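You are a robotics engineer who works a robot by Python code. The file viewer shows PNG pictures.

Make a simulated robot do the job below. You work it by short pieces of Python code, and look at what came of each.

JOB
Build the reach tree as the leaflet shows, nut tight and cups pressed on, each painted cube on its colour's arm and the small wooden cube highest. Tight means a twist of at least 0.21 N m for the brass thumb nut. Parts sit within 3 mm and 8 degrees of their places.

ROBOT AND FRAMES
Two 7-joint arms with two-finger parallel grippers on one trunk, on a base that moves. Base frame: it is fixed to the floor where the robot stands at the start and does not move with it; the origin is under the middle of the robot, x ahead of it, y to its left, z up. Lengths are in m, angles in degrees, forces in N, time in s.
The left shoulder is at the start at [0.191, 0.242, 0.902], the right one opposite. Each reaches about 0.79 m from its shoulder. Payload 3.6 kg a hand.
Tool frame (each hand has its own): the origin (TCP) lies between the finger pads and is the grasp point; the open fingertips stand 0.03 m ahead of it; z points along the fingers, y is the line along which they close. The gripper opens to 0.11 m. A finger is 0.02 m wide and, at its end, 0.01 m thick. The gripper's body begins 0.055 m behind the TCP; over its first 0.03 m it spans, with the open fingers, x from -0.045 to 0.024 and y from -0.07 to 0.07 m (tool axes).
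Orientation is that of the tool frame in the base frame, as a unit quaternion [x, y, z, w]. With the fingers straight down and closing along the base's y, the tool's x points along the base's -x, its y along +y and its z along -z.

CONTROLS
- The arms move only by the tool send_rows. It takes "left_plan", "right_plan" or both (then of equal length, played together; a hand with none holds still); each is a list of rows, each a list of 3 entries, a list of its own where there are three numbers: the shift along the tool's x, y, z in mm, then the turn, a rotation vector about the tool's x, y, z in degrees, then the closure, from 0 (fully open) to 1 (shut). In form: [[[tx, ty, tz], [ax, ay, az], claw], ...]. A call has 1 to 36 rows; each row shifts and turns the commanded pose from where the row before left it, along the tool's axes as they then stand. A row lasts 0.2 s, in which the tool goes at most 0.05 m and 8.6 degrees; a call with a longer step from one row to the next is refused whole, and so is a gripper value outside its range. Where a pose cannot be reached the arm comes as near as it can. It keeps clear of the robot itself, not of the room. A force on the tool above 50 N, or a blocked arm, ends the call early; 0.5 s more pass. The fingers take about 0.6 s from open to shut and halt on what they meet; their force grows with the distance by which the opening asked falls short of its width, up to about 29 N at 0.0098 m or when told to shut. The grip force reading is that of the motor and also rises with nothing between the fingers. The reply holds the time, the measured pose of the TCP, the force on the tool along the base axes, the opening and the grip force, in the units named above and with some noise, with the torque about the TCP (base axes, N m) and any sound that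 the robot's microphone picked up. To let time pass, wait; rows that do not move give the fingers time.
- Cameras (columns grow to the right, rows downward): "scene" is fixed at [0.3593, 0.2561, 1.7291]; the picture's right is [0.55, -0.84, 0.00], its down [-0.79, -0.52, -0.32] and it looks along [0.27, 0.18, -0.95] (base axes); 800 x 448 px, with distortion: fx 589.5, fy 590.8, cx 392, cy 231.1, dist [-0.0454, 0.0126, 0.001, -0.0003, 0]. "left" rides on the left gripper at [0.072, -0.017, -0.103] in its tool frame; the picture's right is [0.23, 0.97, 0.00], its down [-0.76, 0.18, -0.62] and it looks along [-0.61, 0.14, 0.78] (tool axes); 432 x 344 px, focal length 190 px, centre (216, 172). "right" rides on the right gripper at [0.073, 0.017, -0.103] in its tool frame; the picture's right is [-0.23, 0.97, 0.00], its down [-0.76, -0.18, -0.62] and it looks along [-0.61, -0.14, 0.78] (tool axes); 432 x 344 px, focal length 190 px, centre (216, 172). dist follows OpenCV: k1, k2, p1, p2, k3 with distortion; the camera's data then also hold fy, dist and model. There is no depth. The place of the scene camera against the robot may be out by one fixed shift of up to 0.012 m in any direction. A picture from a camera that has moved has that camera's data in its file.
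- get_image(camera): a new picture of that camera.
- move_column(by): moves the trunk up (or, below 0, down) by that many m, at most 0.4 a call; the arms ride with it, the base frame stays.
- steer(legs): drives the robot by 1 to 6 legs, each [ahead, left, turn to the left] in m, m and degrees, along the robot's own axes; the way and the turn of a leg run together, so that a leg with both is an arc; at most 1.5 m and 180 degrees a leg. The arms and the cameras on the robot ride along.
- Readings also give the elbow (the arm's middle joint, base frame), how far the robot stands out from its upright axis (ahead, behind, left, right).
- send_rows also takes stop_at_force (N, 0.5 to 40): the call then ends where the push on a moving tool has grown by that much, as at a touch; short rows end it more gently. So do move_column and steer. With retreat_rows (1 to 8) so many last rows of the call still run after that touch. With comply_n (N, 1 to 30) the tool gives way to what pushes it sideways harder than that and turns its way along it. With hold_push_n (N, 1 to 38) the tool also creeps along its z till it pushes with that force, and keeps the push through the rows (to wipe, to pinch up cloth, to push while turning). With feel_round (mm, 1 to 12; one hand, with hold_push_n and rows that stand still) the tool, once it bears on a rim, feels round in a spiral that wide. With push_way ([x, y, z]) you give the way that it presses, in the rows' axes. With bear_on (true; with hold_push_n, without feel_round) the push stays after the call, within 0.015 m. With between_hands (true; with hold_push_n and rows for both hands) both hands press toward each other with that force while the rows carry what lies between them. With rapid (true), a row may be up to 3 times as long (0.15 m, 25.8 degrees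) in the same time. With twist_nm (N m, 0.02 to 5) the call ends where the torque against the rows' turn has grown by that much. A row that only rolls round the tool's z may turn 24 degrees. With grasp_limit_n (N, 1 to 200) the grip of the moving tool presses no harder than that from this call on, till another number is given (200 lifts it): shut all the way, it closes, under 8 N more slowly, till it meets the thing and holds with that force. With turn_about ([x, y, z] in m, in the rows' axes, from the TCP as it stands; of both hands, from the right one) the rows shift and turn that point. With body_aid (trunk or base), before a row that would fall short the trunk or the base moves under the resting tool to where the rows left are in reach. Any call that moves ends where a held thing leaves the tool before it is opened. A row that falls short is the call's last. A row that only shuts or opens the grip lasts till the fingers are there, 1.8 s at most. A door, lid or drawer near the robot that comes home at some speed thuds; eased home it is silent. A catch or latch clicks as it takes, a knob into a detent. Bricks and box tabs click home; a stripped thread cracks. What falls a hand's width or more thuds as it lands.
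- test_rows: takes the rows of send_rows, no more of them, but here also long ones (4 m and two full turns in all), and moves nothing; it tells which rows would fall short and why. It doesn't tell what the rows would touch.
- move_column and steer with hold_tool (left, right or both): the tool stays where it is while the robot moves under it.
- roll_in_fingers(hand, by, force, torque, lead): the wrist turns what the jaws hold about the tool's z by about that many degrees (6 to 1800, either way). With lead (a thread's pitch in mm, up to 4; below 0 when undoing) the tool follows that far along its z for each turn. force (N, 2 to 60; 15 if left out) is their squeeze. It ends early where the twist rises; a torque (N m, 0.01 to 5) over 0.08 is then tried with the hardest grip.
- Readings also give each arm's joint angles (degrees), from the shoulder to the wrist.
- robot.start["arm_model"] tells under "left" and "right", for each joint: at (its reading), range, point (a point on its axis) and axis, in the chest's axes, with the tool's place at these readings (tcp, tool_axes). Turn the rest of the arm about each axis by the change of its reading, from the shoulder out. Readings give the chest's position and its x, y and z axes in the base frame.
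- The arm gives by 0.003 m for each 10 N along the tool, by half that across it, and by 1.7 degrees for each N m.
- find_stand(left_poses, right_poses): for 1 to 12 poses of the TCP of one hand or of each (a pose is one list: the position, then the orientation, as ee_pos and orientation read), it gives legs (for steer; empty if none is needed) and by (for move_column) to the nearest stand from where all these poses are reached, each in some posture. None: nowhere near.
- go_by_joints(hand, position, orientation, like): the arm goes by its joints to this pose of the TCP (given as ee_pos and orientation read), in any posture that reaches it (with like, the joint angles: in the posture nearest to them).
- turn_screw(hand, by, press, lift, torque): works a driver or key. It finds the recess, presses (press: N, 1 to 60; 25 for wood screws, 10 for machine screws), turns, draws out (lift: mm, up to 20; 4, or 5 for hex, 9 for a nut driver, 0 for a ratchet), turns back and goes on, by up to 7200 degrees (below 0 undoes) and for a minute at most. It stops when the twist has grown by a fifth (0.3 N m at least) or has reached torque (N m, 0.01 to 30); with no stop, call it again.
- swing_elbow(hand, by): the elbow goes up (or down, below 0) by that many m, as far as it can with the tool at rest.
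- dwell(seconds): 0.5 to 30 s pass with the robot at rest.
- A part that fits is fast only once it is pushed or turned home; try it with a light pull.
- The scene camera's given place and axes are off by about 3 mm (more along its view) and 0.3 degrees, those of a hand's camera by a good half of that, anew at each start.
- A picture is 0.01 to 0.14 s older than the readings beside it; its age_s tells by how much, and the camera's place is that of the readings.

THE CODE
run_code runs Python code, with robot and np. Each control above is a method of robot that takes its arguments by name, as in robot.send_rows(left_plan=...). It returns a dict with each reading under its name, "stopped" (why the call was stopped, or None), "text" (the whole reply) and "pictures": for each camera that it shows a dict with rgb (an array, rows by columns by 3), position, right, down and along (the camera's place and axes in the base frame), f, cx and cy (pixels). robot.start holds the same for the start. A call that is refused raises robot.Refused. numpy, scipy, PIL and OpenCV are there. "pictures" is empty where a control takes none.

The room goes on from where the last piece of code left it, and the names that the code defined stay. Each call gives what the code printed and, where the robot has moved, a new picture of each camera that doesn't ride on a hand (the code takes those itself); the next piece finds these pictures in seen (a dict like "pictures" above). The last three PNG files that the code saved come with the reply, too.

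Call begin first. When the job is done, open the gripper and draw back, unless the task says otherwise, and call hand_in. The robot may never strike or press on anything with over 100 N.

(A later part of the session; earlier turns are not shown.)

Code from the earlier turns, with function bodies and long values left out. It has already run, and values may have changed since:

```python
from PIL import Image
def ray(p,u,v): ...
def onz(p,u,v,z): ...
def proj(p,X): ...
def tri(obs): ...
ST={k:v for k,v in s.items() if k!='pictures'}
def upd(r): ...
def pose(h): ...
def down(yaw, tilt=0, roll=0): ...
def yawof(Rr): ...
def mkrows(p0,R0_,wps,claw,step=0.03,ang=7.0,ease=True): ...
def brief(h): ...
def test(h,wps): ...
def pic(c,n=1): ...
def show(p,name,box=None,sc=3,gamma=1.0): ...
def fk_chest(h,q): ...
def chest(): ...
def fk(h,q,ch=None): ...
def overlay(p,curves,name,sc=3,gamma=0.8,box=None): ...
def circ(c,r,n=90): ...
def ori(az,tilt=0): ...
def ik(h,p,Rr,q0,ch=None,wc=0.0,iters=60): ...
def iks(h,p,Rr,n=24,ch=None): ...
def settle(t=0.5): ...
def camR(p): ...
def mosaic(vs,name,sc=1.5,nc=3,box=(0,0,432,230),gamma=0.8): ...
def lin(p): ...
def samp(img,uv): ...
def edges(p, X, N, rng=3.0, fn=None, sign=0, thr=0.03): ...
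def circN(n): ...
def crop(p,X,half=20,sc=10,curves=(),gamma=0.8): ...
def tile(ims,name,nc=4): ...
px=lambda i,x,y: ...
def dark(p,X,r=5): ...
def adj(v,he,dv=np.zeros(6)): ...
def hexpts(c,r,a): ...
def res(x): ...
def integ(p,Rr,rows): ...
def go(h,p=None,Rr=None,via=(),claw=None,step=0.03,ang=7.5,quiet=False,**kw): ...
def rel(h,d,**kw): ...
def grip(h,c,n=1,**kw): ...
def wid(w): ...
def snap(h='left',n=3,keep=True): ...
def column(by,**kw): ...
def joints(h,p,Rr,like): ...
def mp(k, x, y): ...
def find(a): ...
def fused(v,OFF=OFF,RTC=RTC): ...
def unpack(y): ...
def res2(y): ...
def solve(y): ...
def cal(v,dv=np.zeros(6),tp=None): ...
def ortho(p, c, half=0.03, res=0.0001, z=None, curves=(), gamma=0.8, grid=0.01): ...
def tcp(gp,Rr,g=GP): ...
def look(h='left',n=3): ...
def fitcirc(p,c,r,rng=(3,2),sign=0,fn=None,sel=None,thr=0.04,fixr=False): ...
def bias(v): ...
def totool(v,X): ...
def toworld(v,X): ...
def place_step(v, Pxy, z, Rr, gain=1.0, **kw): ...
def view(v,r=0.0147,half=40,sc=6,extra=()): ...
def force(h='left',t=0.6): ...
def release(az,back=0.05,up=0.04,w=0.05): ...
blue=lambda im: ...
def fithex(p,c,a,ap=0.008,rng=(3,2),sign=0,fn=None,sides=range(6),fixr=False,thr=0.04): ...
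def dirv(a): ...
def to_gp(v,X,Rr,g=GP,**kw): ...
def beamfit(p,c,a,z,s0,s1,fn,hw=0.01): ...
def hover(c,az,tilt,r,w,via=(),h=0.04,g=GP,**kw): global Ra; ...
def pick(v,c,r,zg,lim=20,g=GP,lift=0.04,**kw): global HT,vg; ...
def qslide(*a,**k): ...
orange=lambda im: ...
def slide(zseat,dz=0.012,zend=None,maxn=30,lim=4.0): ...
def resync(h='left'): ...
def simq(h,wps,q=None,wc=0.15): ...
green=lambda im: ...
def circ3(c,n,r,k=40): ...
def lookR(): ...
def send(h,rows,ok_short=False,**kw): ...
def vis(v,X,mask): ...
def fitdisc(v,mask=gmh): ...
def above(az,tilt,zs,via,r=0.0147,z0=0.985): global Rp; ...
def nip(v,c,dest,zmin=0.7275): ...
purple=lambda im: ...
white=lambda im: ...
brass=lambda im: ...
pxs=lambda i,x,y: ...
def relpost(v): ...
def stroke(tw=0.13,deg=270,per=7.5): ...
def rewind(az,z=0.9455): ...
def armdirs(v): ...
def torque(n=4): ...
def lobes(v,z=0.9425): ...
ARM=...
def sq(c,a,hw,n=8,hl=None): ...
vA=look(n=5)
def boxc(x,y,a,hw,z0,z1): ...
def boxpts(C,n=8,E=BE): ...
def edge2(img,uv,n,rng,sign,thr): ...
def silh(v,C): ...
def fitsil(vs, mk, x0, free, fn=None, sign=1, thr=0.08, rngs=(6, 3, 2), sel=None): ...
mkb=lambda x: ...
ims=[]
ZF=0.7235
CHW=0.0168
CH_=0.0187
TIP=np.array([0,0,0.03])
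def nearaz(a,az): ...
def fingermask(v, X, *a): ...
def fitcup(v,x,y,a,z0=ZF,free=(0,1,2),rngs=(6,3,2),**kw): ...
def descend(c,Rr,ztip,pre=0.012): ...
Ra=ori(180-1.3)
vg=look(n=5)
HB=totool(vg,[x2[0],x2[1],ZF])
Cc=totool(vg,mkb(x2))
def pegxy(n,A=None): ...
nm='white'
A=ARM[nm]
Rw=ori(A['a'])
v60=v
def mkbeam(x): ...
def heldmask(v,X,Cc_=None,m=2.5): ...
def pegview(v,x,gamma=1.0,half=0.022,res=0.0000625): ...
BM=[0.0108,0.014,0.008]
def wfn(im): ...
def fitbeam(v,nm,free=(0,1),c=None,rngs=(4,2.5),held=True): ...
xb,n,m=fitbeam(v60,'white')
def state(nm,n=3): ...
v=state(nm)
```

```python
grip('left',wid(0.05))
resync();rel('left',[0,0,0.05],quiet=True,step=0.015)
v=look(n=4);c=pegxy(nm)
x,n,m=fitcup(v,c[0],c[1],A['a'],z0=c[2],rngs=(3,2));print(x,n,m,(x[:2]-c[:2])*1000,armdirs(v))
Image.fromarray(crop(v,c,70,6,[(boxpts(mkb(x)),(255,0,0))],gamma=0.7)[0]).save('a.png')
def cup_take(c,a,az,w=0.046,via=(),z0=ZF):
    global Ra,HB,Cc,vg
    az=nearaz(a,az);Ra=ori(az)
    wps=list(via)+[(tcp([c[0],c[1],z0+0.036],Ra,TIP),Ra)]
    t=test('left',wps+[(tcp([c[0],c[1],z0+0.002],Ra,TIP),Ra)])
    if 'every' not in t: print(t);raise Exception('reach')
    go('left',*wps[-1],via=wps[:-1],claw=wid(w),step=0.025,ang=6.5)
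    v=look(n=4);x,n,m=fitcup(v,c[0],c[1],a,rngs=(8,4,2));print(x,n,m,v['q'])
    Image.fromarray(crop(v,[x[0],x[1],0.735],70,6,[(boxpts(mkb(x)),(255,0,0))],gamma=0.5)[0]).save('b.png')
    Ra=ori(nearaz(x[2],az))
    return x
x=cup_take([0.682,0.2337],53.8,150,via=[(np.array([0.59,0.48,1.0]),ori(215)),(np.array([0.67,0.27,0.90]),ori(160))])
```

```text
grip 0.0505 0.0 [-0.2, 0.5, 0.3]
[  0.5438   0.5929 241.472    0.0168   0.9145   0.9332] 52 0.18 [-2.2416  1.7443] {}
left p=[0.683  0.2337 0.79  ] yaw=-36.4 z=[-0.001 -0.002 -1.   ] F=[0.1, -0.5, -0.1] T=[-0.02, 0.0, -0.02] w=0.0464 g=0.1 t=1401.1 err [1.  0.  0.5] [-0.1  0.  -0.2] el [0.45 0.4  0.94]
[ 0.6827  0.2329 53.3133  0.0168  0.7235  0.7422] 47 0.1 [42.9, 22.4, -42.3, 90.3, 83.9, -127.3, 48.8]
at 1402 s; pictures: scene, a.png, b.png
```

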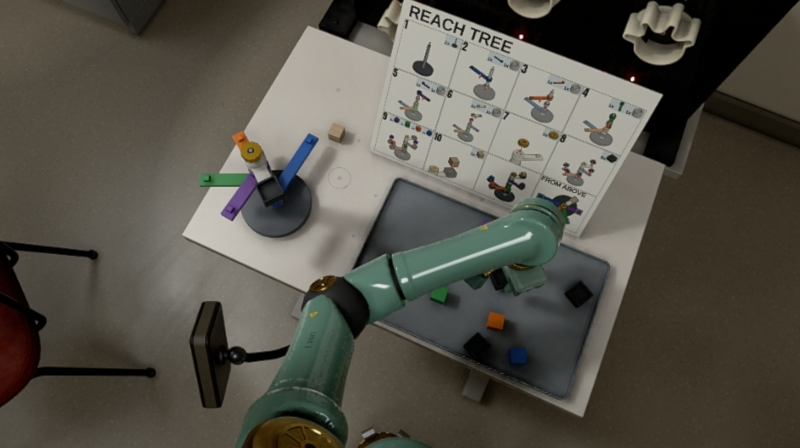

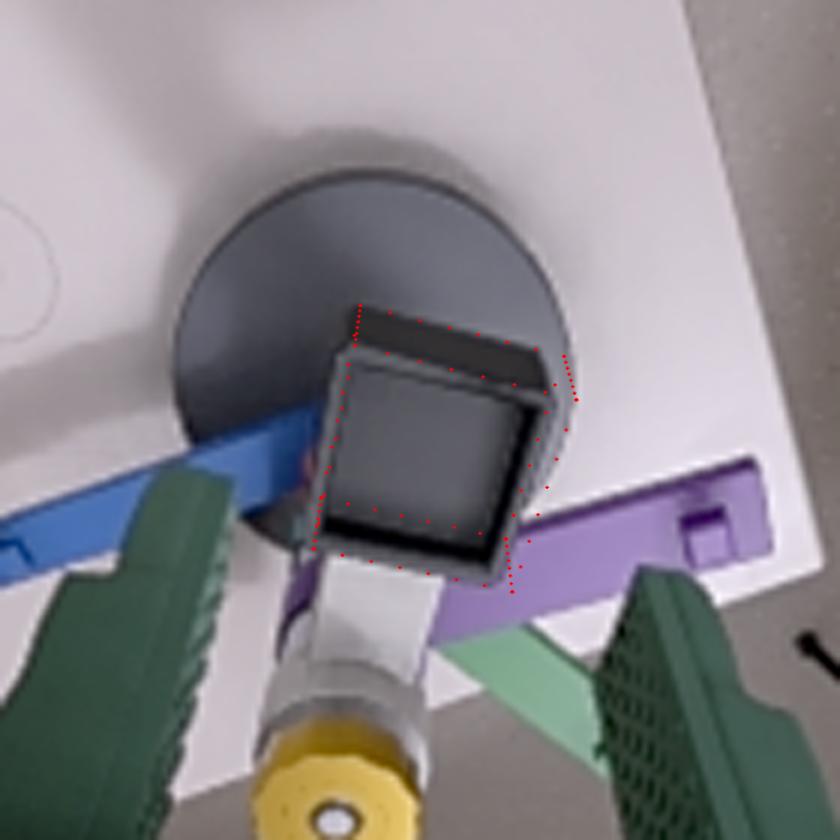

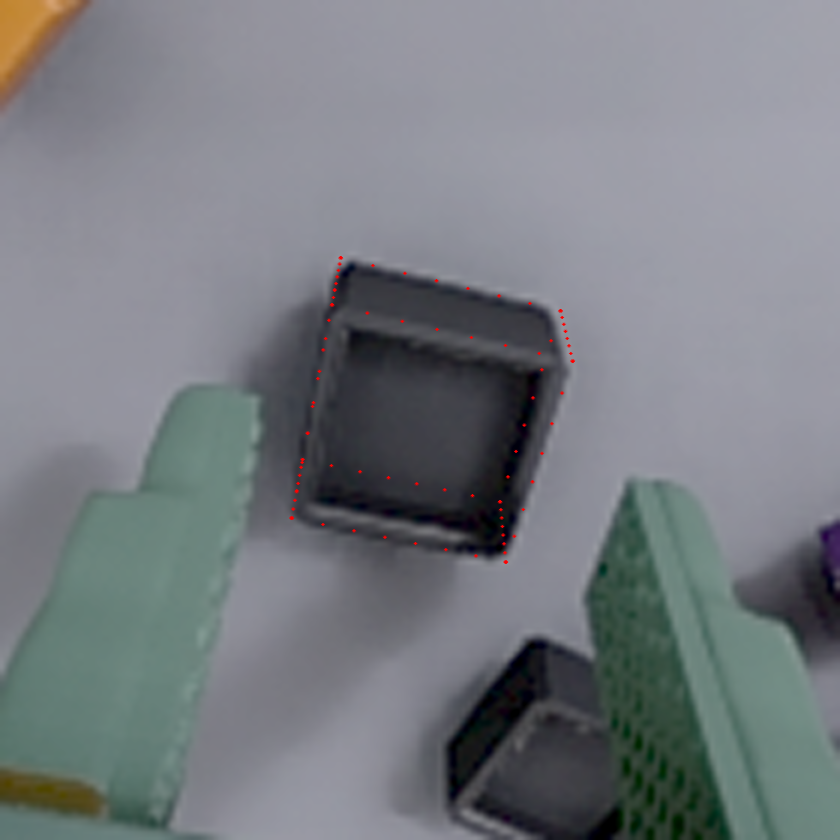

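```python
def cup_grip(x,lift=0.05,z0=ZF):
    global HB,Cc,vg
    v=descend(x,Ra,z0+0.003)
    x1,n,m=fitcup(v,*x[:3],rngs=(4,2),z0=z0);print(x1,n,m)
    grip('left',1,grasp_limit_n=22)
    vg=look(n=5);x2,n,m=fitcup(vg,*toworld(vg,[0,0,0.033])[:2]*0.5+x1[:2]*0.5,x1[2],rngs=(4,2),z0=z0)
    HB=totool(vg,[x2[0],x2[1],z0]);print(x2,n,m,'HB',HB,(x2[2]-yawof(vg['R'])+45)%90-45)
    Cc=totool(vg,mkb(x2))
    if abs(ST['left_gripper_width']-0.0334)>0.001: raise Exception('width')
    rel('left',[0,0,lift],step=0.012,quiet=True)
def heldview(v): return crop(v,toworld(v,HB),70,6,[(boxpts(toworld(v,Cc)),(255,0,0))],gamma=0.7)[0]
def over_peg(n_,via,h=0.058):
    global nm,A,Rw,v60,xb
    nm=n_;A=ARM[nm];Rw=ori(A['a'])
    tg=tcp(pegxy(nm)+[0,0,h],Rw,HB)
    wps=list(via)+[(tg,Rw)]
    t=test('left',wps+[(tg-[0,0,h+0.003],Rw)])
    if 'every' not in t: print(t);raise Exception('reach')
    go('left',*wps[-1],via=wps[:-1],step=0.018,ang=4)
    v60=v=look(n=5);print(toworld(v,HB),v['q'])
    xb,n,m=fitbeam(v,nm,rngs=(5,3,2));print(xb,n,m,(xb[:2]-pegxy(nm)[:2])*1000,fitbeam(v,nm,(0,1,2,4),c=xb,rngs=(2,)))
    Image.fromarray(np.hstack([heldview(v),pegview(v,xb,0.9,0.021,0.00005)[:840,:840]])).save('a.png')
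cup_grip(x)
over_peg('purple',[(np.array([0.66,0.30,0.95]),ori(160)),(np.array([0.53,0.52,1.01]),ori(183)),(np.array([0.497,0.644,1.0]),ori(183))])
```

```text
pre [0.6812 0.233  0.7376]
at [0.6811 0.2315 0.7265] [ 0.1  0.2 -0.8]
[ 0.682   0.233  53.8495  0.0168  0.7235  0.7422] 40 0.12
grip 0.0335 20.4 [-0.1, -0.4, -0.7]
[ 0.6829  0.2327 53.2762  0.0168  0.7235  0.7422] 35 0.16 HB [0.0002 0.0005 0.0329] -0.025938407714448886
left p=[0.4978 0.6409 0.9661] yaw=2.7 z=[ 0.  0. -1.] F=[-0.1, 0.0, -0.2] T=[-0.04, 0.02, 0.01] w=0.0335 g=19.8 t=1418.1 err [ 0.9 -2.9 -1.4] [ 0.  -0.  -0.3] el [0.22 0.6  1.25]
[0.4975 0.6417 0.9329] [48.0, 110.4, -57.6, 105.7, 125.1, -82.7, 24.7]
[  0.4983   0.6441 183.       0.8766   0.0108   0.014    0.008 ] 25 0.06 [ 1.5467 -0.2338] (array([  0.4983,   0.6441, 183.3826,   0.8766,   0.0108,   0.014 ,   0.008 ]), 25, 0.07)
at 1419 s; pictures: scene, a.png
```

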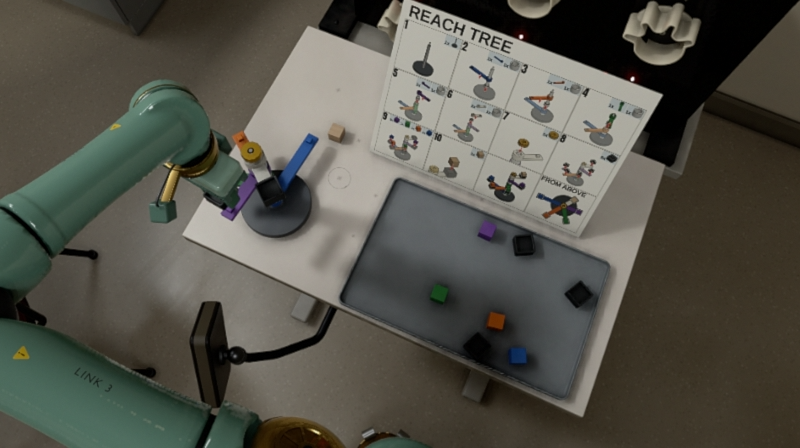

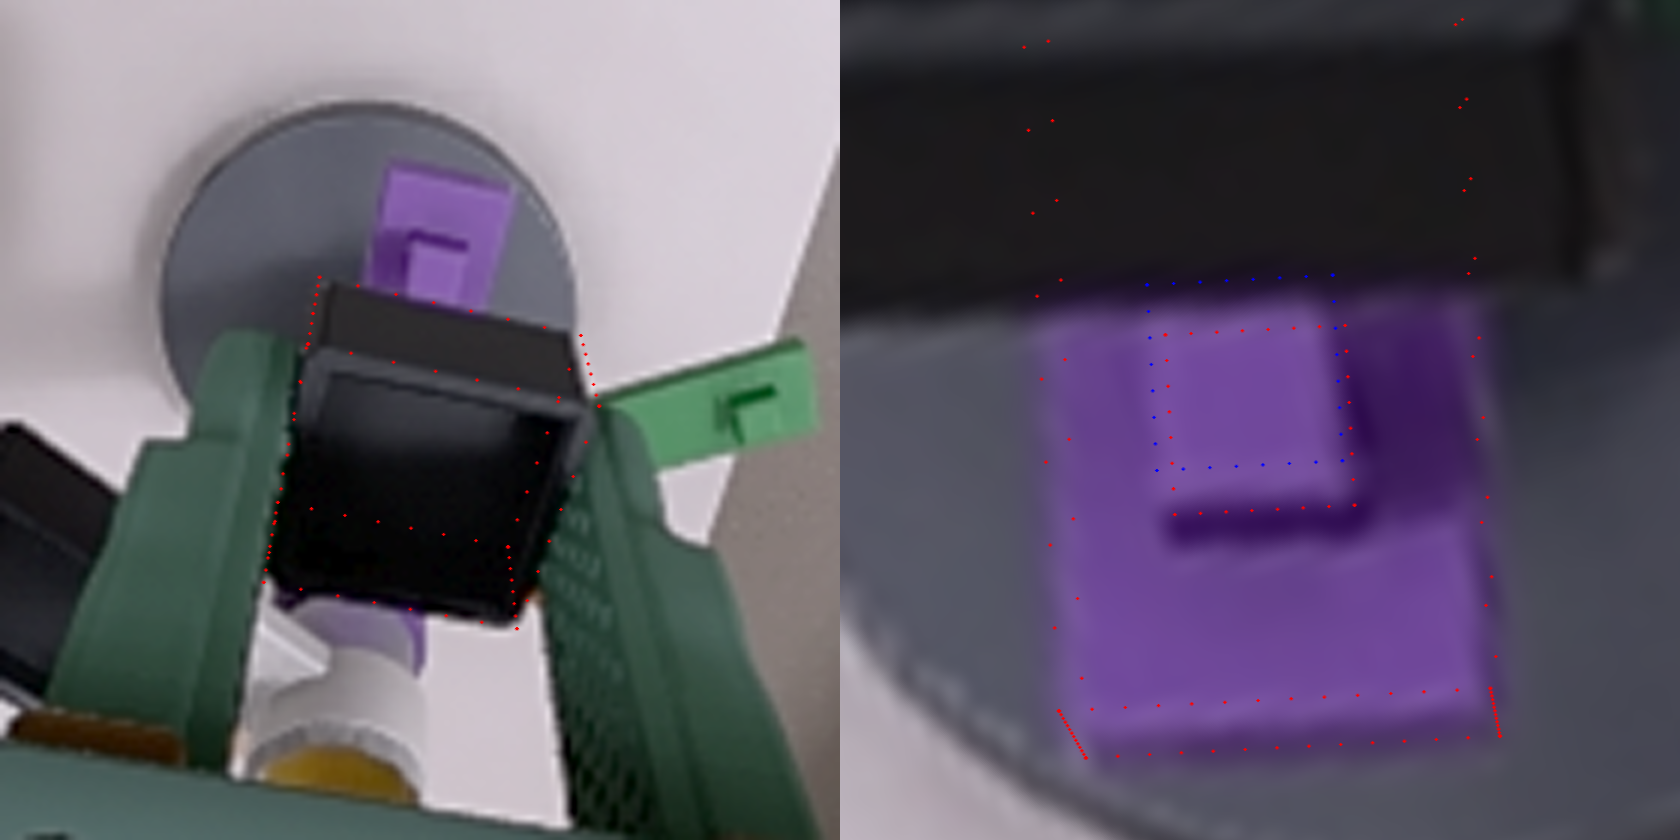

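```python
def pegrad(v,xb):
    d=dirv(xb[2]);e=dirv(xb[2]+90);c=np.array([xb[0],xb[1],xb[3]+0.003])
    s=np.arange(0.0,0.009,0.0001);t=np.linspace(-0.003,0.003,7)
    X=c+s[:,None,None]*d+t[None,:,None]*e
    pr=samp(lin(v),proj(v,X.reshape(-1,3)).reshape(len(s),len(t),2)).mean((1,2))
    k=pr.argmin();lim=pr[k]+0.5*(min(pr[:k+1].max(),pr[k:].max())-pr[k])
    w=np.clip(lim-pr,0,None)*(abs(s-s[k])<0.0018)
    s0=(w*s).sum()/(w.sum()+1e-12);y=xb.copy();y[:2]+=(s0-0.0045)*d[:2];return y,round(float(lim-pr[k]),3)
def lower_cup(xp,fmax=4):
    v=v60
    to_gp(v,[xp[0],xp[1],xp[3]+0.022],Rw,HB,step=0.008,stop_at_force=3)
    v=look(n=4);x2,n,m=fitbeam(v,nm,c=xp,rngs=(4,2));off=xp[:2]-xb[:2]
    p2=x2[:2]+off;print('now',p2,n,m,'was',xp[:2])
    tg=0.5*(p2+xp[:2]) if np.linalg.norm(p2-xp[:2])<0.003 else xp[:2]
    to_gp(v,[tg[0],tg[1],xp[3]+0.011],Rw,HB,step=0.003,stop_at_force=3)
    v=state(nm);e=tg-toworld(v,HB)[:2];print('err',e*1000)
    if np.linalg.norm(e)>0.0008: rel('left',np.r_[e*0.7,0],quiet=True);v=state(nm)
    g=toworld(v,HB)[2]-xp[3]
    r=rel('left',[0,0,-g-0.004],quiet=True,step=0.001,stop_at_force=fmax);print(ST['left_wrist_force']);v=state(nm)
    return v
xp,q_=pegrad(v60,xb);print(xp,q_,(xp[:2]-pegxy(nm)[:2])*1000)
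v=lower_cup(xp)
Image.fromarray(heldview(v)).save('a.png')
```

```text
[  0.4965   0.644  183.       0.8766   0.0108   0.014    0.008 ] 0.087 [-0.203  -0.3255]
now [0.4968 0.6447] 15 0.07 was [0.4965 0.644 ]
gap 9.5 rad 0.6 tan 0.1 F [ 0.4  0.2 -1. ] T [0.01, 0.0, 0.03] w 0.0335 yaw 2.7
err [0.5404 0.1897]
  >> stopped in row 9 (left hand): the force on the tool changed by as much as was asked;  []
[1.8, 0.8, 1.0]
gap 5.2 rad 0.5 tan 1.5 F [1.1 0.  1.3] T [0.0, -0.02, 0.02] w 0.0335 yaw 2.8
at 1427 s; pictures: scene, a.png
```

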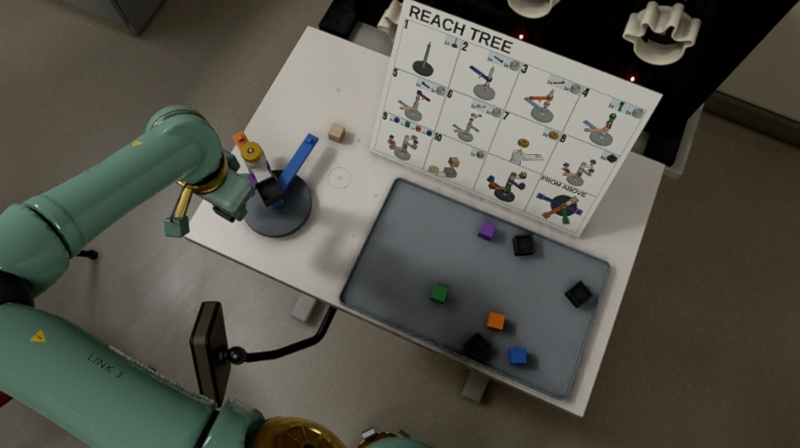

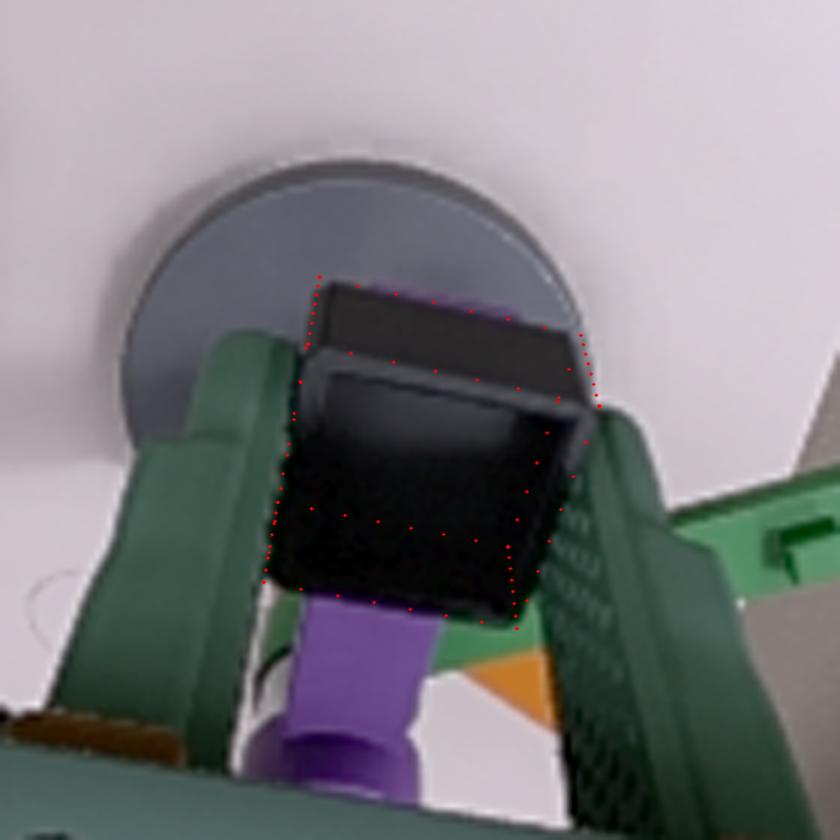

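```python
def beamlat(v,nm):
    # side offset of the beam (seen behind the held cup) from the cup's middle, mm
    A=ARM[nm];c=pegxy(nm);d=dirv(A['a']);e=dirv(A['a']+90);out=[]
    s=np.linspace(-0.050,-0.028,10)
    def mk(x):
        cc=c+x[0]*e
        return np.array([cc+l*d+j*BM[0]*e+[0,0,z] for z in(-BM[2],0) for l,j in[(-0.02,1),(-min(0.065,A['r']-0.02),1),(-min(0.065,A['r']-0.02),-1),(-0.02,-1)]])
    side=lambda i,j:(i//4==j//4)&(np.isin(i%4+j%4,[1,5]))
    x,n,m=fitsil(v,mk,[0.],[0],fn=A['fn'],sign=-1,thr=0.03,rngs=(4,2),sel=lambda v,X,i,j:fingermask(v,X)&heldmask(v,X)&side(i,j))
    return round(((toworld(v,HB)-c)@e-x[0])*1000,2),n,m
print(beamlat(v,nm))
def nudge(dr,dt,fmax=4):
    A=ARM[nm]
    rel('left',dr*0.001*dirv(A['a'])+dt*0.001*dirv(A['a']+90)+[0,0,0.0015],quiet=True);v=state(nm);print('lat',beamlat(v,nm))
    g=toworld(v,HB)[2]-pegxy(nm)[2]
    r=rel('left',[0,0,-g-0.004],quiet=True,step=0.001,stop_at_force=fmax);print(ST['left_wrist_force']);v=state(nm);print('lat',beamlat(v,nm))
    return v
v=nudge(-0.4,-1.4)
```

```text
(np.float64(1.21), 15, 0.16)
gap 6.2 rad 0.5 tan -0.6 F [-0.1 -0.3 -0.4] T [0.02, 0.0, -0.01] w 0.0335 yaw 2.7
lat (np.float64(-1.19), 15, 0.12)
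  >> stopped in row 6 (left hand): the force on the tool changed by as much as was asked;  []
[0.4, -0.5, 0.8]
gap 4.8 rad -0.4 tan -0.3 F [ 2.2 -0.5  1.9] T [-0.01, -0.04, -0.02] w 0.0335 yaw 2.8
lat (np.float64(-0.43), 15, 0.15)
at 1431 s; pictures: scene
```

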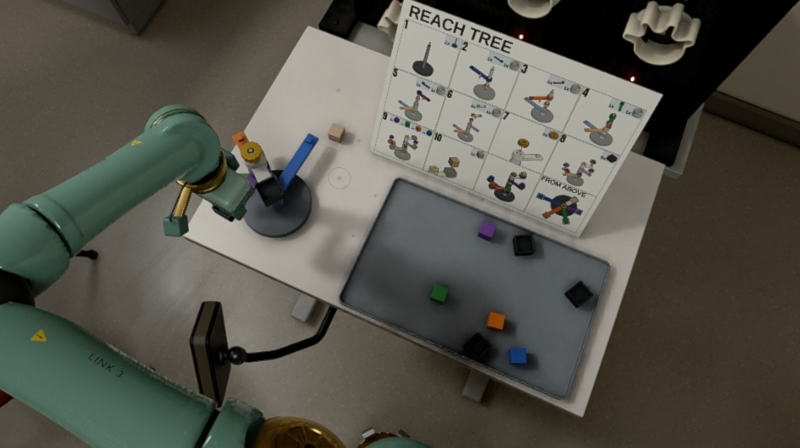

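```python
v=nudge(-0.9,0.2)
Image.fromarray(heldview(v)).save('a.png')
```

```text
gap 5.3 rad -0.7 tan -1.2 F [-0.4 -0.4 -0.4] T [0.03, -0.05, -0.01] w 0.0335 yaw 2.7
lat (np.float64(-1.37), 14, 0.18)
  >> stopped in row 11 (left hand): the force on the tool changed by as much as was asked;  ['heard: snap']
[-0.9, -0.6, 1.7]
gap -2.0 rad -1.6 tan -1.0 F [0.7 0.4 1.6] T [0.01, -0.03, -0.02] w 0.0335 yaw 2.8
lat (np.float64(-0.25), 19, 0.19)
at 1436 s; pictures: scene, a.png
```

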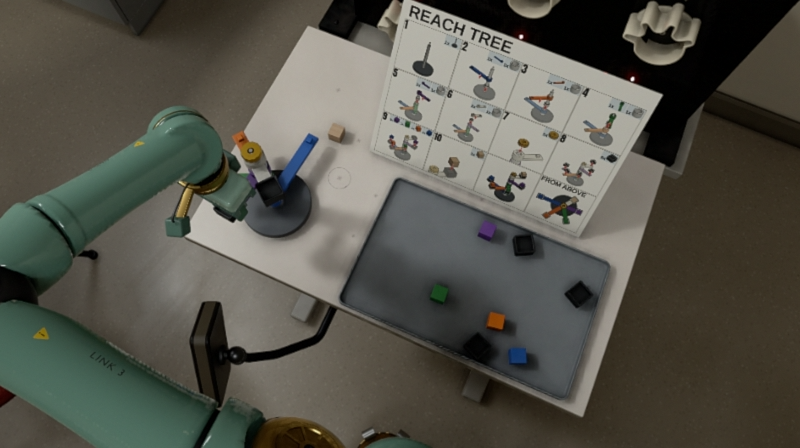

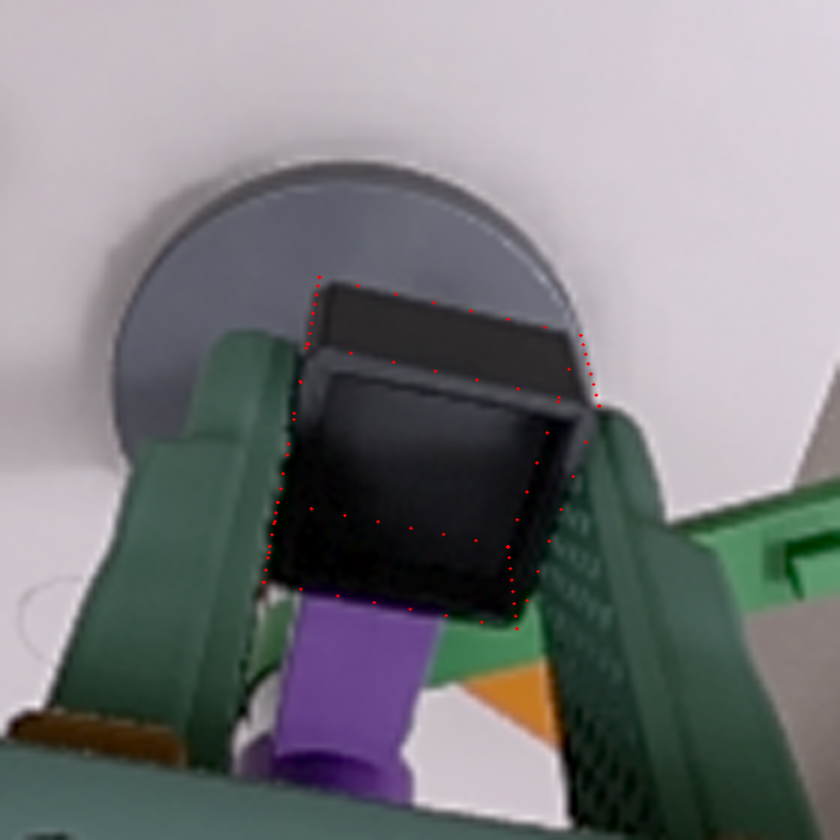

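```python
def finish_cup(press=4):
    r=rel('left',[0,0,-0.003],quiet=True,step=0.0005,stop_at_force=press);print('press',ST['left_wrist_force']);v=state(nm);z0=toworld(v,HB)[2]
    r=rel('left',[0,0,0.0008],quiet=True);print(force())
    r=rel('left',[0,0,0.004],quiet=True,step=0.0005,stop_at_force=3.5);print('pull',ST['left_wrist_force']);v=state(nm)
    if ST['left_wrist_force'][2]>-0.8 and r['stopped']:
        r=rel('left',[0,0,0.003],quiet=True,step=0.0005,stop_at_force=2.5);print('pull',ST['left_wrist_force']);v=state(nm)
    if toworld(v,HB)[2]-z0>0.0015 or not r['stopped']: raise Exception('came up')
    ARM[nm]['cup']=toworld(v,HB).copy()
    grip('left',wid(0.048))
    resync();rel('left',[0,0,0.045],quiet=True,step=0.015)
    v=look(n=4);c=ARM[nm]['cup']
    Image.fromarray(crop(v,c,70,6,[(boxpts(boxc(c[0],c[1],A['a'],CHW,c[2],c[2]+CH_)),(255,0,0))],gamma=0.7)[0]).save('a.png')
    print(armdirs(v),fitdisc(v))
finish_cup()
ARM['white']['cup']=pegxy('white')-0.0006*dirv(242)-0.0014*dirv(332)-[0,0,0.0003]
rel('left',[0,0,0.06],quiet=True)
ims=[]
for c_,a_ in (([0.757,0.229],40),([0.733,0.105],-22)):
    x,n,m=fitcup(vA,*c_,a_,rngs=(8,5,3,2));print(x,n,m)
    ims.append(crop(vA,[x[0],x[1],0.735],40,8,[(boxpts(mkb(x)),(255,0,0))],gamma=0.5)[0])
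tile(ims,'b.png',2)
```

```text
>> stopped in row 7 (left hand): the force on the tool changed by as much as was asked;  []
press [-1.1, -0.5, 0.9]
gap -2.0 rad -1.6 tan -0.8 F [0.5 1.5 1. ] T [0.0, -0.02, 0.13] w 0.0335 yaw 2.9
[0.3 0.5 0.7]
  >>  ['heard: pop']
pull [0.0, 0.0, 0.6]
gap 2.2 rad -1.6 tan 1.0 F [-0.9  0.2  0.1] T [0.0, 0.0, -0.01] w 0.0335 yaw 2.7
Traceback (most recent call last):
  File "code128", line 14, in <module>
    finish_cup()
    ~~~~~~~~~~^^
  File "code128", line 7, in finish_cup
    if toworld(v,HB)[2]-z0>0.0015 or not r['stopped']: raise Exception('came up')
                                                       ^^^^^^^^^^^^^^^^^^^^^^^^^^
Exception: came up
at 1443 s; pictures: scene
```

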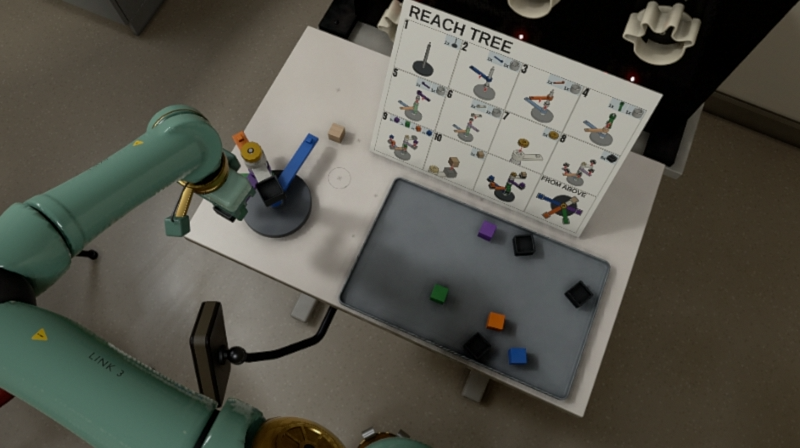

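```python
HEARD=[]
def upd(r):
    for k,v_ in r.items():
        if k!='pictures': ST[k]=v_
    for l in r.get('text','').split('\n'):
        if l.startswith('heard'): HEARD.append((r.get('t'),l));print('   **',r.get('t'),l)
    return r
r=rel('left',-0.0008*dirv(A['a']+90)+[0,0,-0.001],quiet=True,stop_at_force=4);v=state(nm)
r=rel('left',[0,0,-0.007],quiet=True,step=0.001,stop_at_force=5);print(ST['left_wrist_force']);v=state(nm)
```

```text
gap 2.2 rad -0.5 tan 0.4 F [ 3.  -0.1  0.4] T [-0.01, -0.07, 0.0] w 0.0335 yaw 2.7
  >> stopped in row 6 (left hand): the force on the tool changed by as much as was asked;  []
[2.2, 1.3, 1.8]
gap -0.8 rad -0.8 tan -0.3 F [1.3 0.2 1.4] T [0.01, -0.03, 0.01] w 0.0335 yaw 2.7
at 1447 s; pictures: scene
```

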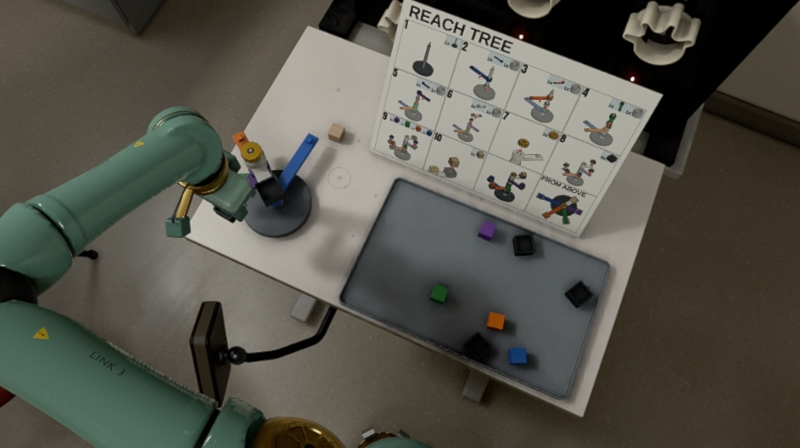

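```python
r=rel('left',[0,0,-0.0035],quiet=True,step=0.0005,stop_at_force=8);print(ST['left_wrist_force']);v=state(nm)
```

```text
[3.0, 1.3, 5.3]
gap -1.0 rad -0.8 tan -0.3 F [0.2 0.1 6.6] T [-0.02, -0.07, -0.01] w 0.0335 yaw 2.8
at 1450 s; pictures: scene
```

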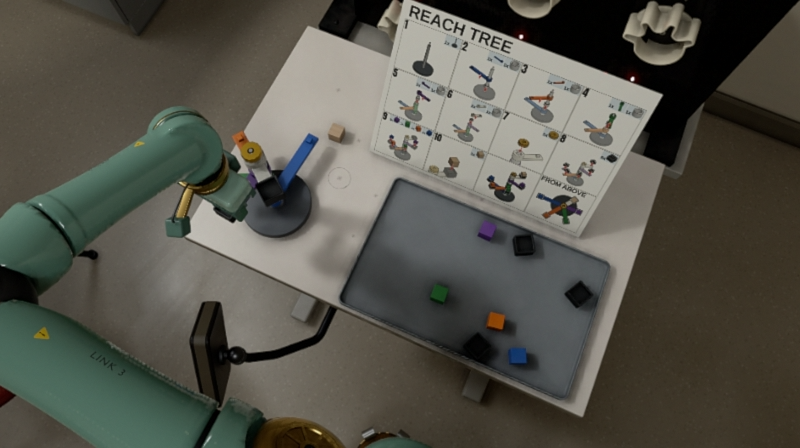

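```python
v=look(n=5);print(beamlat(v,nm),armdirs(v),v['R'].apply([0,0,1]))
Image.fromarray(heldview(v)).save('a.png')
```

```text
(np.float64(-0.1), 19, 0.1) {} [ 0.0023 -0.0001 -1.    ]
at 1451 s; pictures: scene, a.png
```

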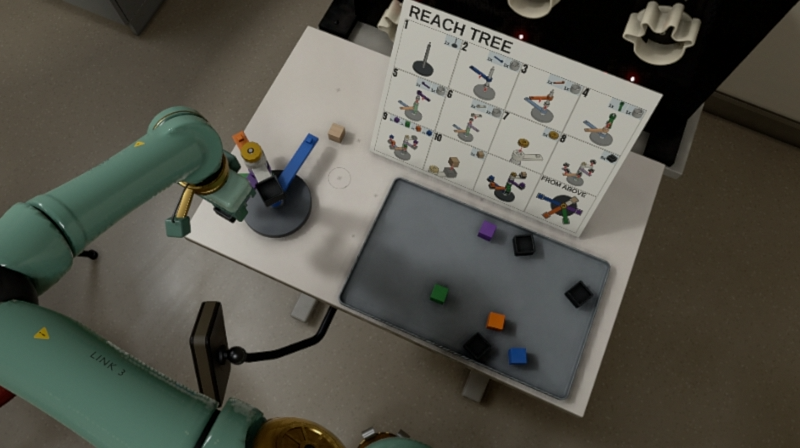

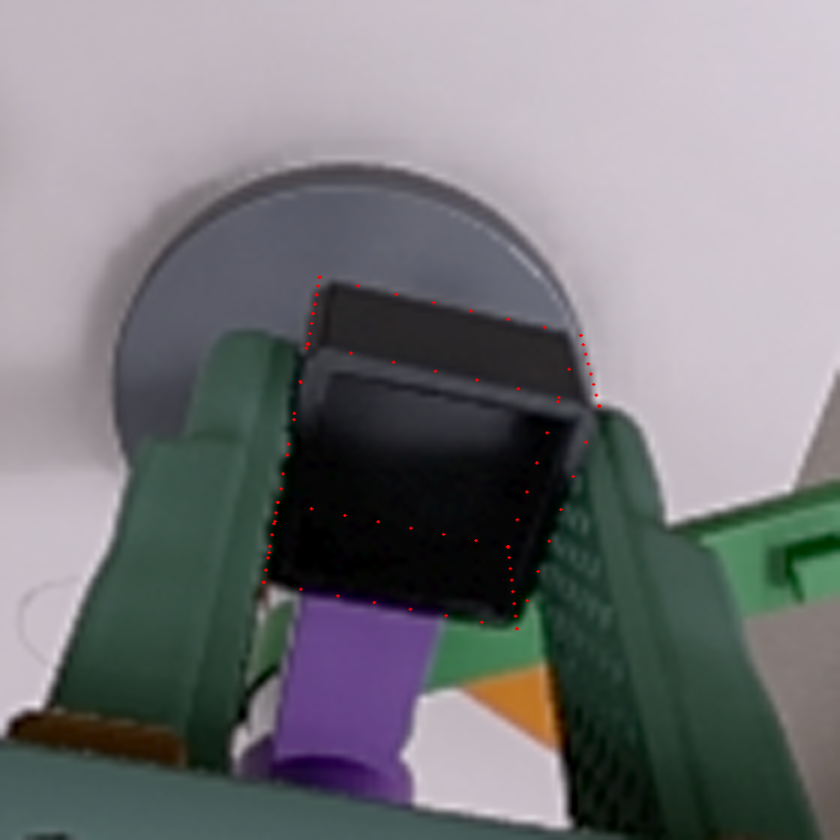

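```python
r=rel('left',[0,0,0.0022],quiet=True,step=0.001);print(force())
for i in range(4):
    r=rel('left',[0,0,0.001],quiet=True);print(ST['left_wrist_force'],ST['left_ee_pos'],force())
r=rel('left',[0,0,0.011],quiet=True,step=0.002);v=state(nm);print(beamlat(v,nm))
```

```text
[ 1.3 -1.  -0.7]
[2.0, -0.1, -0.9] [0.4976, 0.645, 0.9093] [1.5 1.  0. ]
[1.5, -0.6, -0.6] [0.4976, 0.6445, 0.9097] [ 0.4 -0.5 -0.2]
[0.2, -0.2, -0.5] [0.4983, 0.6443, 0.9134] [ 0.1 -0.1 -0.4]
[-0.9, -0.5, 0.5] [0.4986, 0.6444, 0.9137] [-0.3 -0.6  0.3]
gap 13.3 rad -1.8 tan -1.5 F [ 0.7 -0.7 -0.1] T [0.0, -0.03, -0.02] w 0.0335 yaw 2.7
(np.float64(-1.5), 7, 0.22)
at 1459 s; pictures: scene
```

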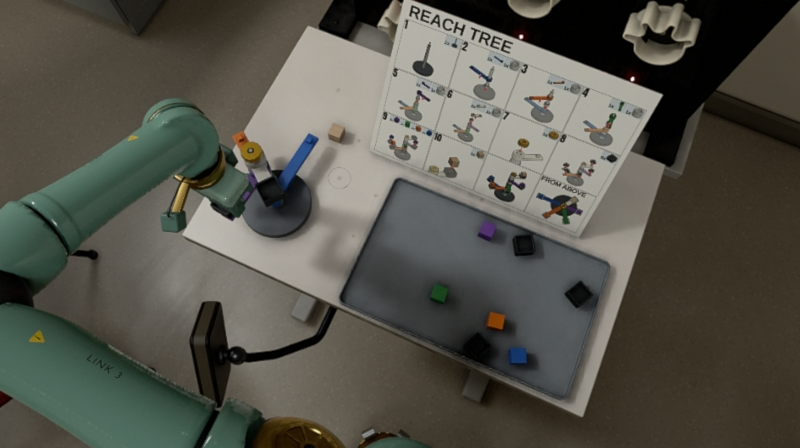

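```python
r=rel('left',0.0005*dirv(A['a']+90)+0.0003*dirv(A['a'])+[0,0,-0.005],quiet=True,step=0.002,stop_at_force=3);v=state(nm);print(beamlat(v,nm))
r=rel('left',[0,0,-0.014],quiet=True,step=0.001,stop_at_force=5);print(ST['left_wrist_force']);v=state(nm);print(beamlat(v,nm))
```

```text
gap 9.3 rad -0.4 tan -0.8 F [-0.8 -0.2  0.5] T [-0.01, 0.01, -0.01] w 0.0335 yaw 2.8
(np.float64(-0.31), 11, 0.19)
   ** 1464.7 heard: snap
  >> stopped in row 14 (left hand): the force on the tool changed by as much as was asked;  ['heard: snap']
[2.2, -0.2, 2.1]
gap -1.4 rad -1.5 tan 0.0 F [ 2.9 -0.6  1.6] T [-0.01, -0.02, -0.03] w 0.0335 yaw 2.7
(np.float64(-0.16), 18, 0.17)
at 1466 s; pictures: scene
```

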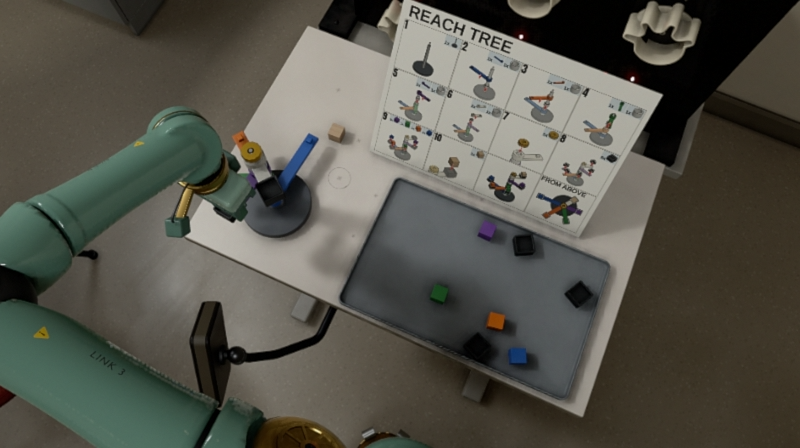

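```python
def leave_cup():
    v=look();ARM[nm]['cup']=toworld(v,HB).copy()
    grip('left',wid(0.048))
    resync();rel('left',[0,0,0.045],quiet=True,step=0.015)
    v=look(n=4);c=ARM[nm]['cup']
    Image.fromarray(crop(v,c,70,6,[(boxpts(boxc(c[0],c[1],A['a'],CHW,c[2],c[2]+CH_)),(255,0,0))],gamma=0.7)[0]).save('a.png')
    print(armdirs(v),fitdisc(v))
leave_cup()
ARM['white']['cup']=pegxy('white')-0.0006*dirv(242)-0.0014*dirv(332)-[0,0,0.0003]
rel('left',[0,0,0.06],quiet=True)
ims=[]
for c_,a_ in (([0.757,0.229],40),([0.733,0.105],-22)):
    x,n,m=fitcup(vA,*c_,a_,rngs=(8,5,3,2));print(x,n,m)
    ims.append(crop(vA,[x[0],x[1],0.735],40,8,[(boxpts(mkb(x)),(255,0,0))],gamma=0.5)[0])
tile(ims,'b.png',2);print(HEARD)
```

```text
grip 0.0485 0.1 [0.5, 0.0, -0.5]
{} (array([0.5743, 0.6485, 0.736 ]), np.float64(0.06499995353990869), 59, 0.28)
[0.762  0.2353 2.209  0.0168 0.7235 0.7422] 13 0.17
[  0.7309   0.1043 -19.6668   0.0168   0.7235   0.7422] 38 0.13
[(1464.7, 'heard: snap')]
at 1470 s; pictures: scene, a.png, b.png
```

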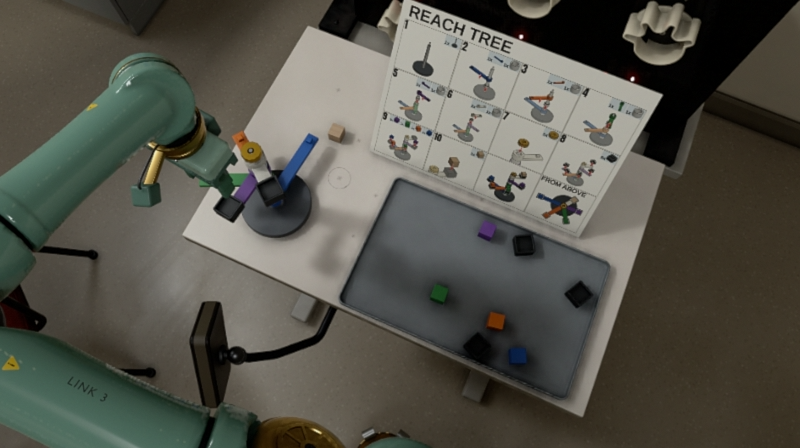

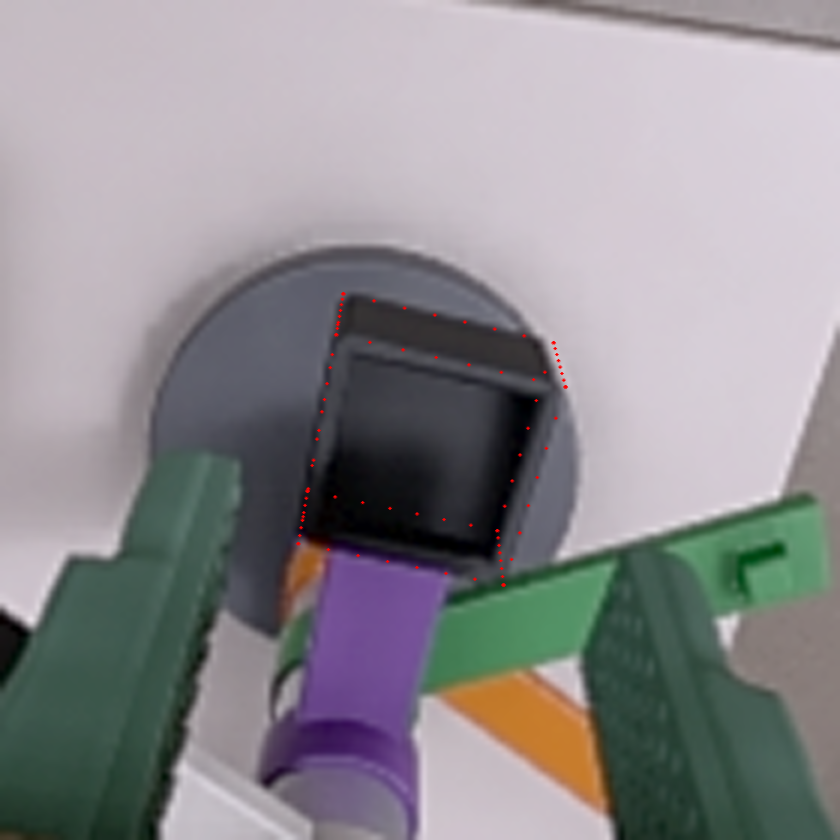

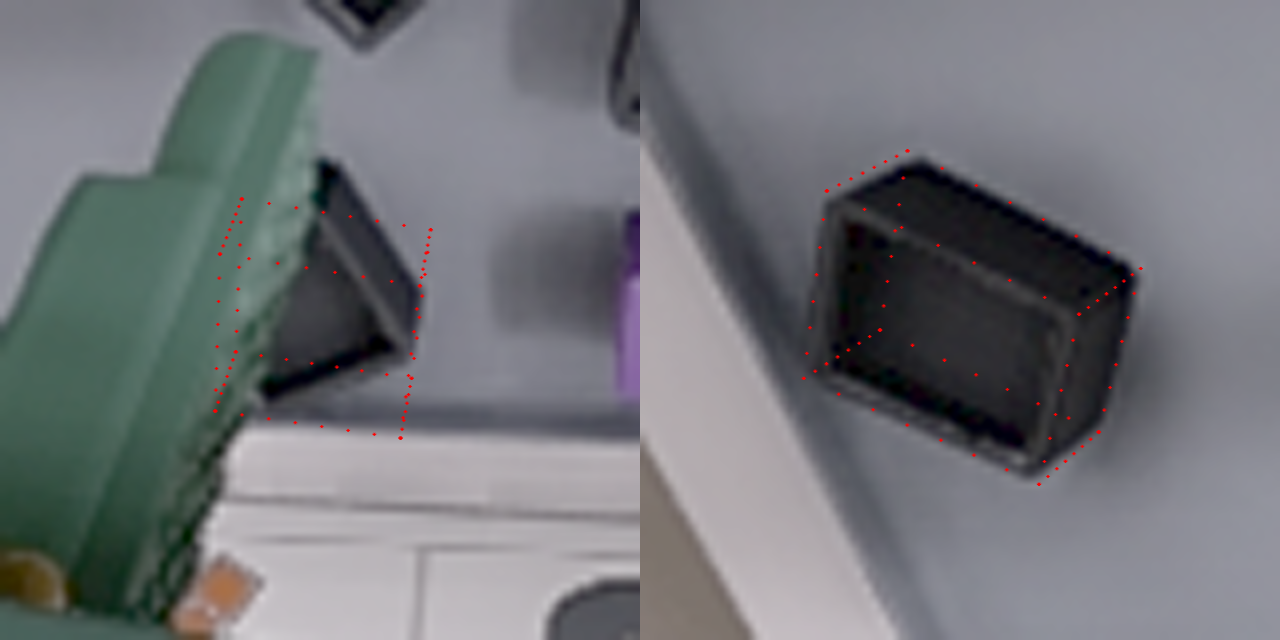

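```python
nm='white';A=ARM[nm];Rw=Ra=ori(A['a']);c=A['cup']
HB=np.array([0,0.0004,0.033]);Cc=np.array([HB+[i*CHW,j*CHW,-z] for z in(0,CH_) for i,j in[(1,1),(-1,1),(-1,-1),(1,-1)]])
go('left',tcp(c+[0,0,0.045],Rw,HB),Rw,via=[(np.array([0.52,0.61,1.012]),ori(225))],claw=wid(0.048),step=0.015,ang=5)
v=look();to_gp(v,c+[0,0,0.012],Rw,HB,step=0.005,stop_at_force=3)
v=state(nm);to_gp(v,c,Rw,HB,step=0.003,stop_at_force=3)
v=state(nm);print(beamlat(v,nm))
Image.fromarray(heldview(v)).save('a.png')
```

```text
left p=[0.546  0.5918 0.9919] yaw=61.6 z=[-0.003  0.005 -1.   ] F=[-0.7, 0.1, -0.6] T=[0.01, -0.03, 0.01] w=0.0485 g=0.1 t=1473.4 err [ 0.5 -0.3 -0.3] [ 0.3  0.2 -0.4] el [0.27 0.6  1.27]
gap 11.9 rad -0.2 tan -0.5 F [ 0.1  0.1 -0.7] T [0.0, -0.01, -0.01] w 0.0485 yaw 62.1
gap 0.0 rad -0.1 tan -2.8 F [-0.3  1.4 -0.8] T [0.0, -0.02, -0.02] w 0.0485 yaw 62.1
(np.float64(-4.41), 1, 0.0)
at 1479 s; pictures: scene, a.png
```

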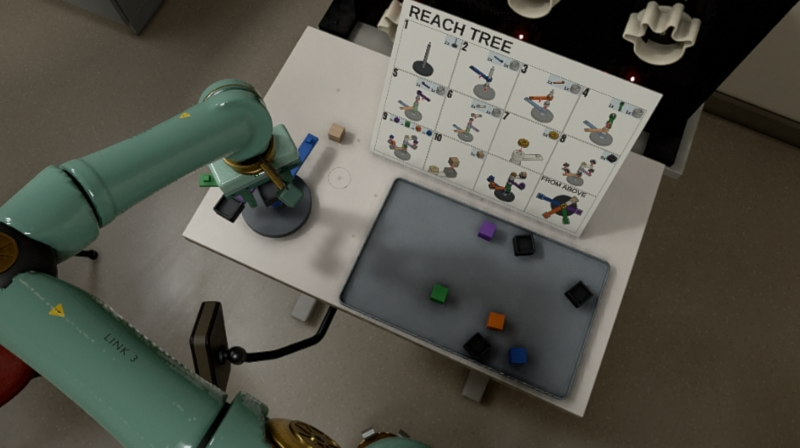

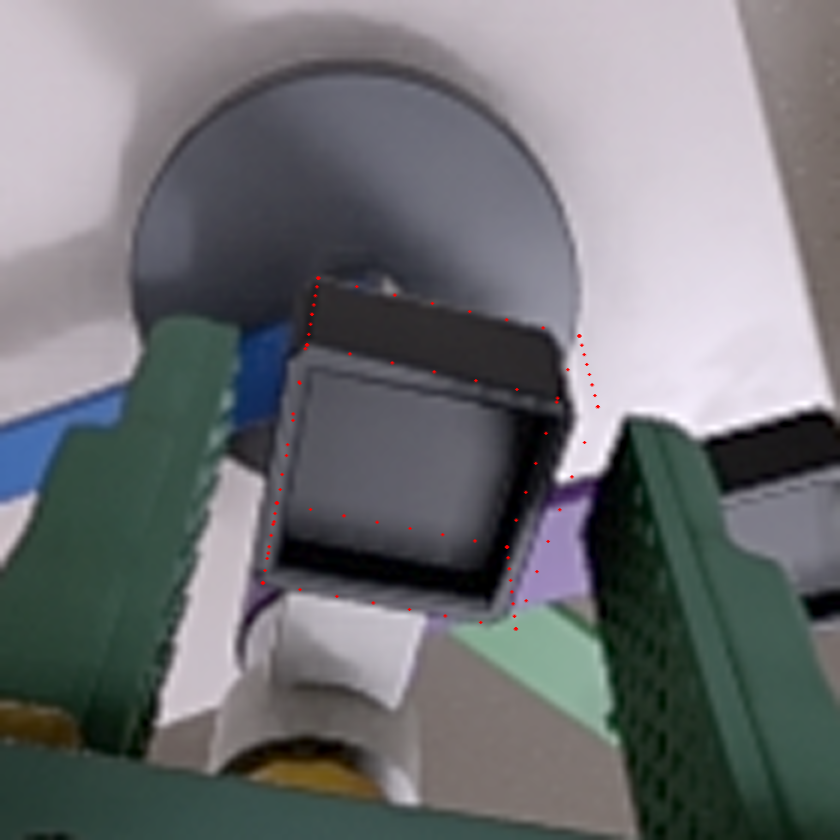

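```python
rel('left',0.0016*dirv(A['a']+90),quiet=True);v=state(nm);a=heldview(v)
grip('left',1,grasp_limit_n=10);v=state(nm);b=heldview(v)
tile([a,b],'a.png',2)
```

```text
gap -0.3 rad -0.5 tan -1.4 F [ 0.1  0.3 -0.2] T [0.01, 0.02, -0.04] w 0.0485 yaw 62.1
   ** 1482.7 heard: snap
  >>  ['heard: snap']
grip 0.0336 8.8 [2.9, -0.1, 1.3]
gap 0.1 rad -0.4 tan -0.5 F [-0.2 -0.4  1.3] T [-0.02, 0.0, -0.04] w 0.0336 yaw 61.9
at 1484 s; pictures: scene, a.png
```

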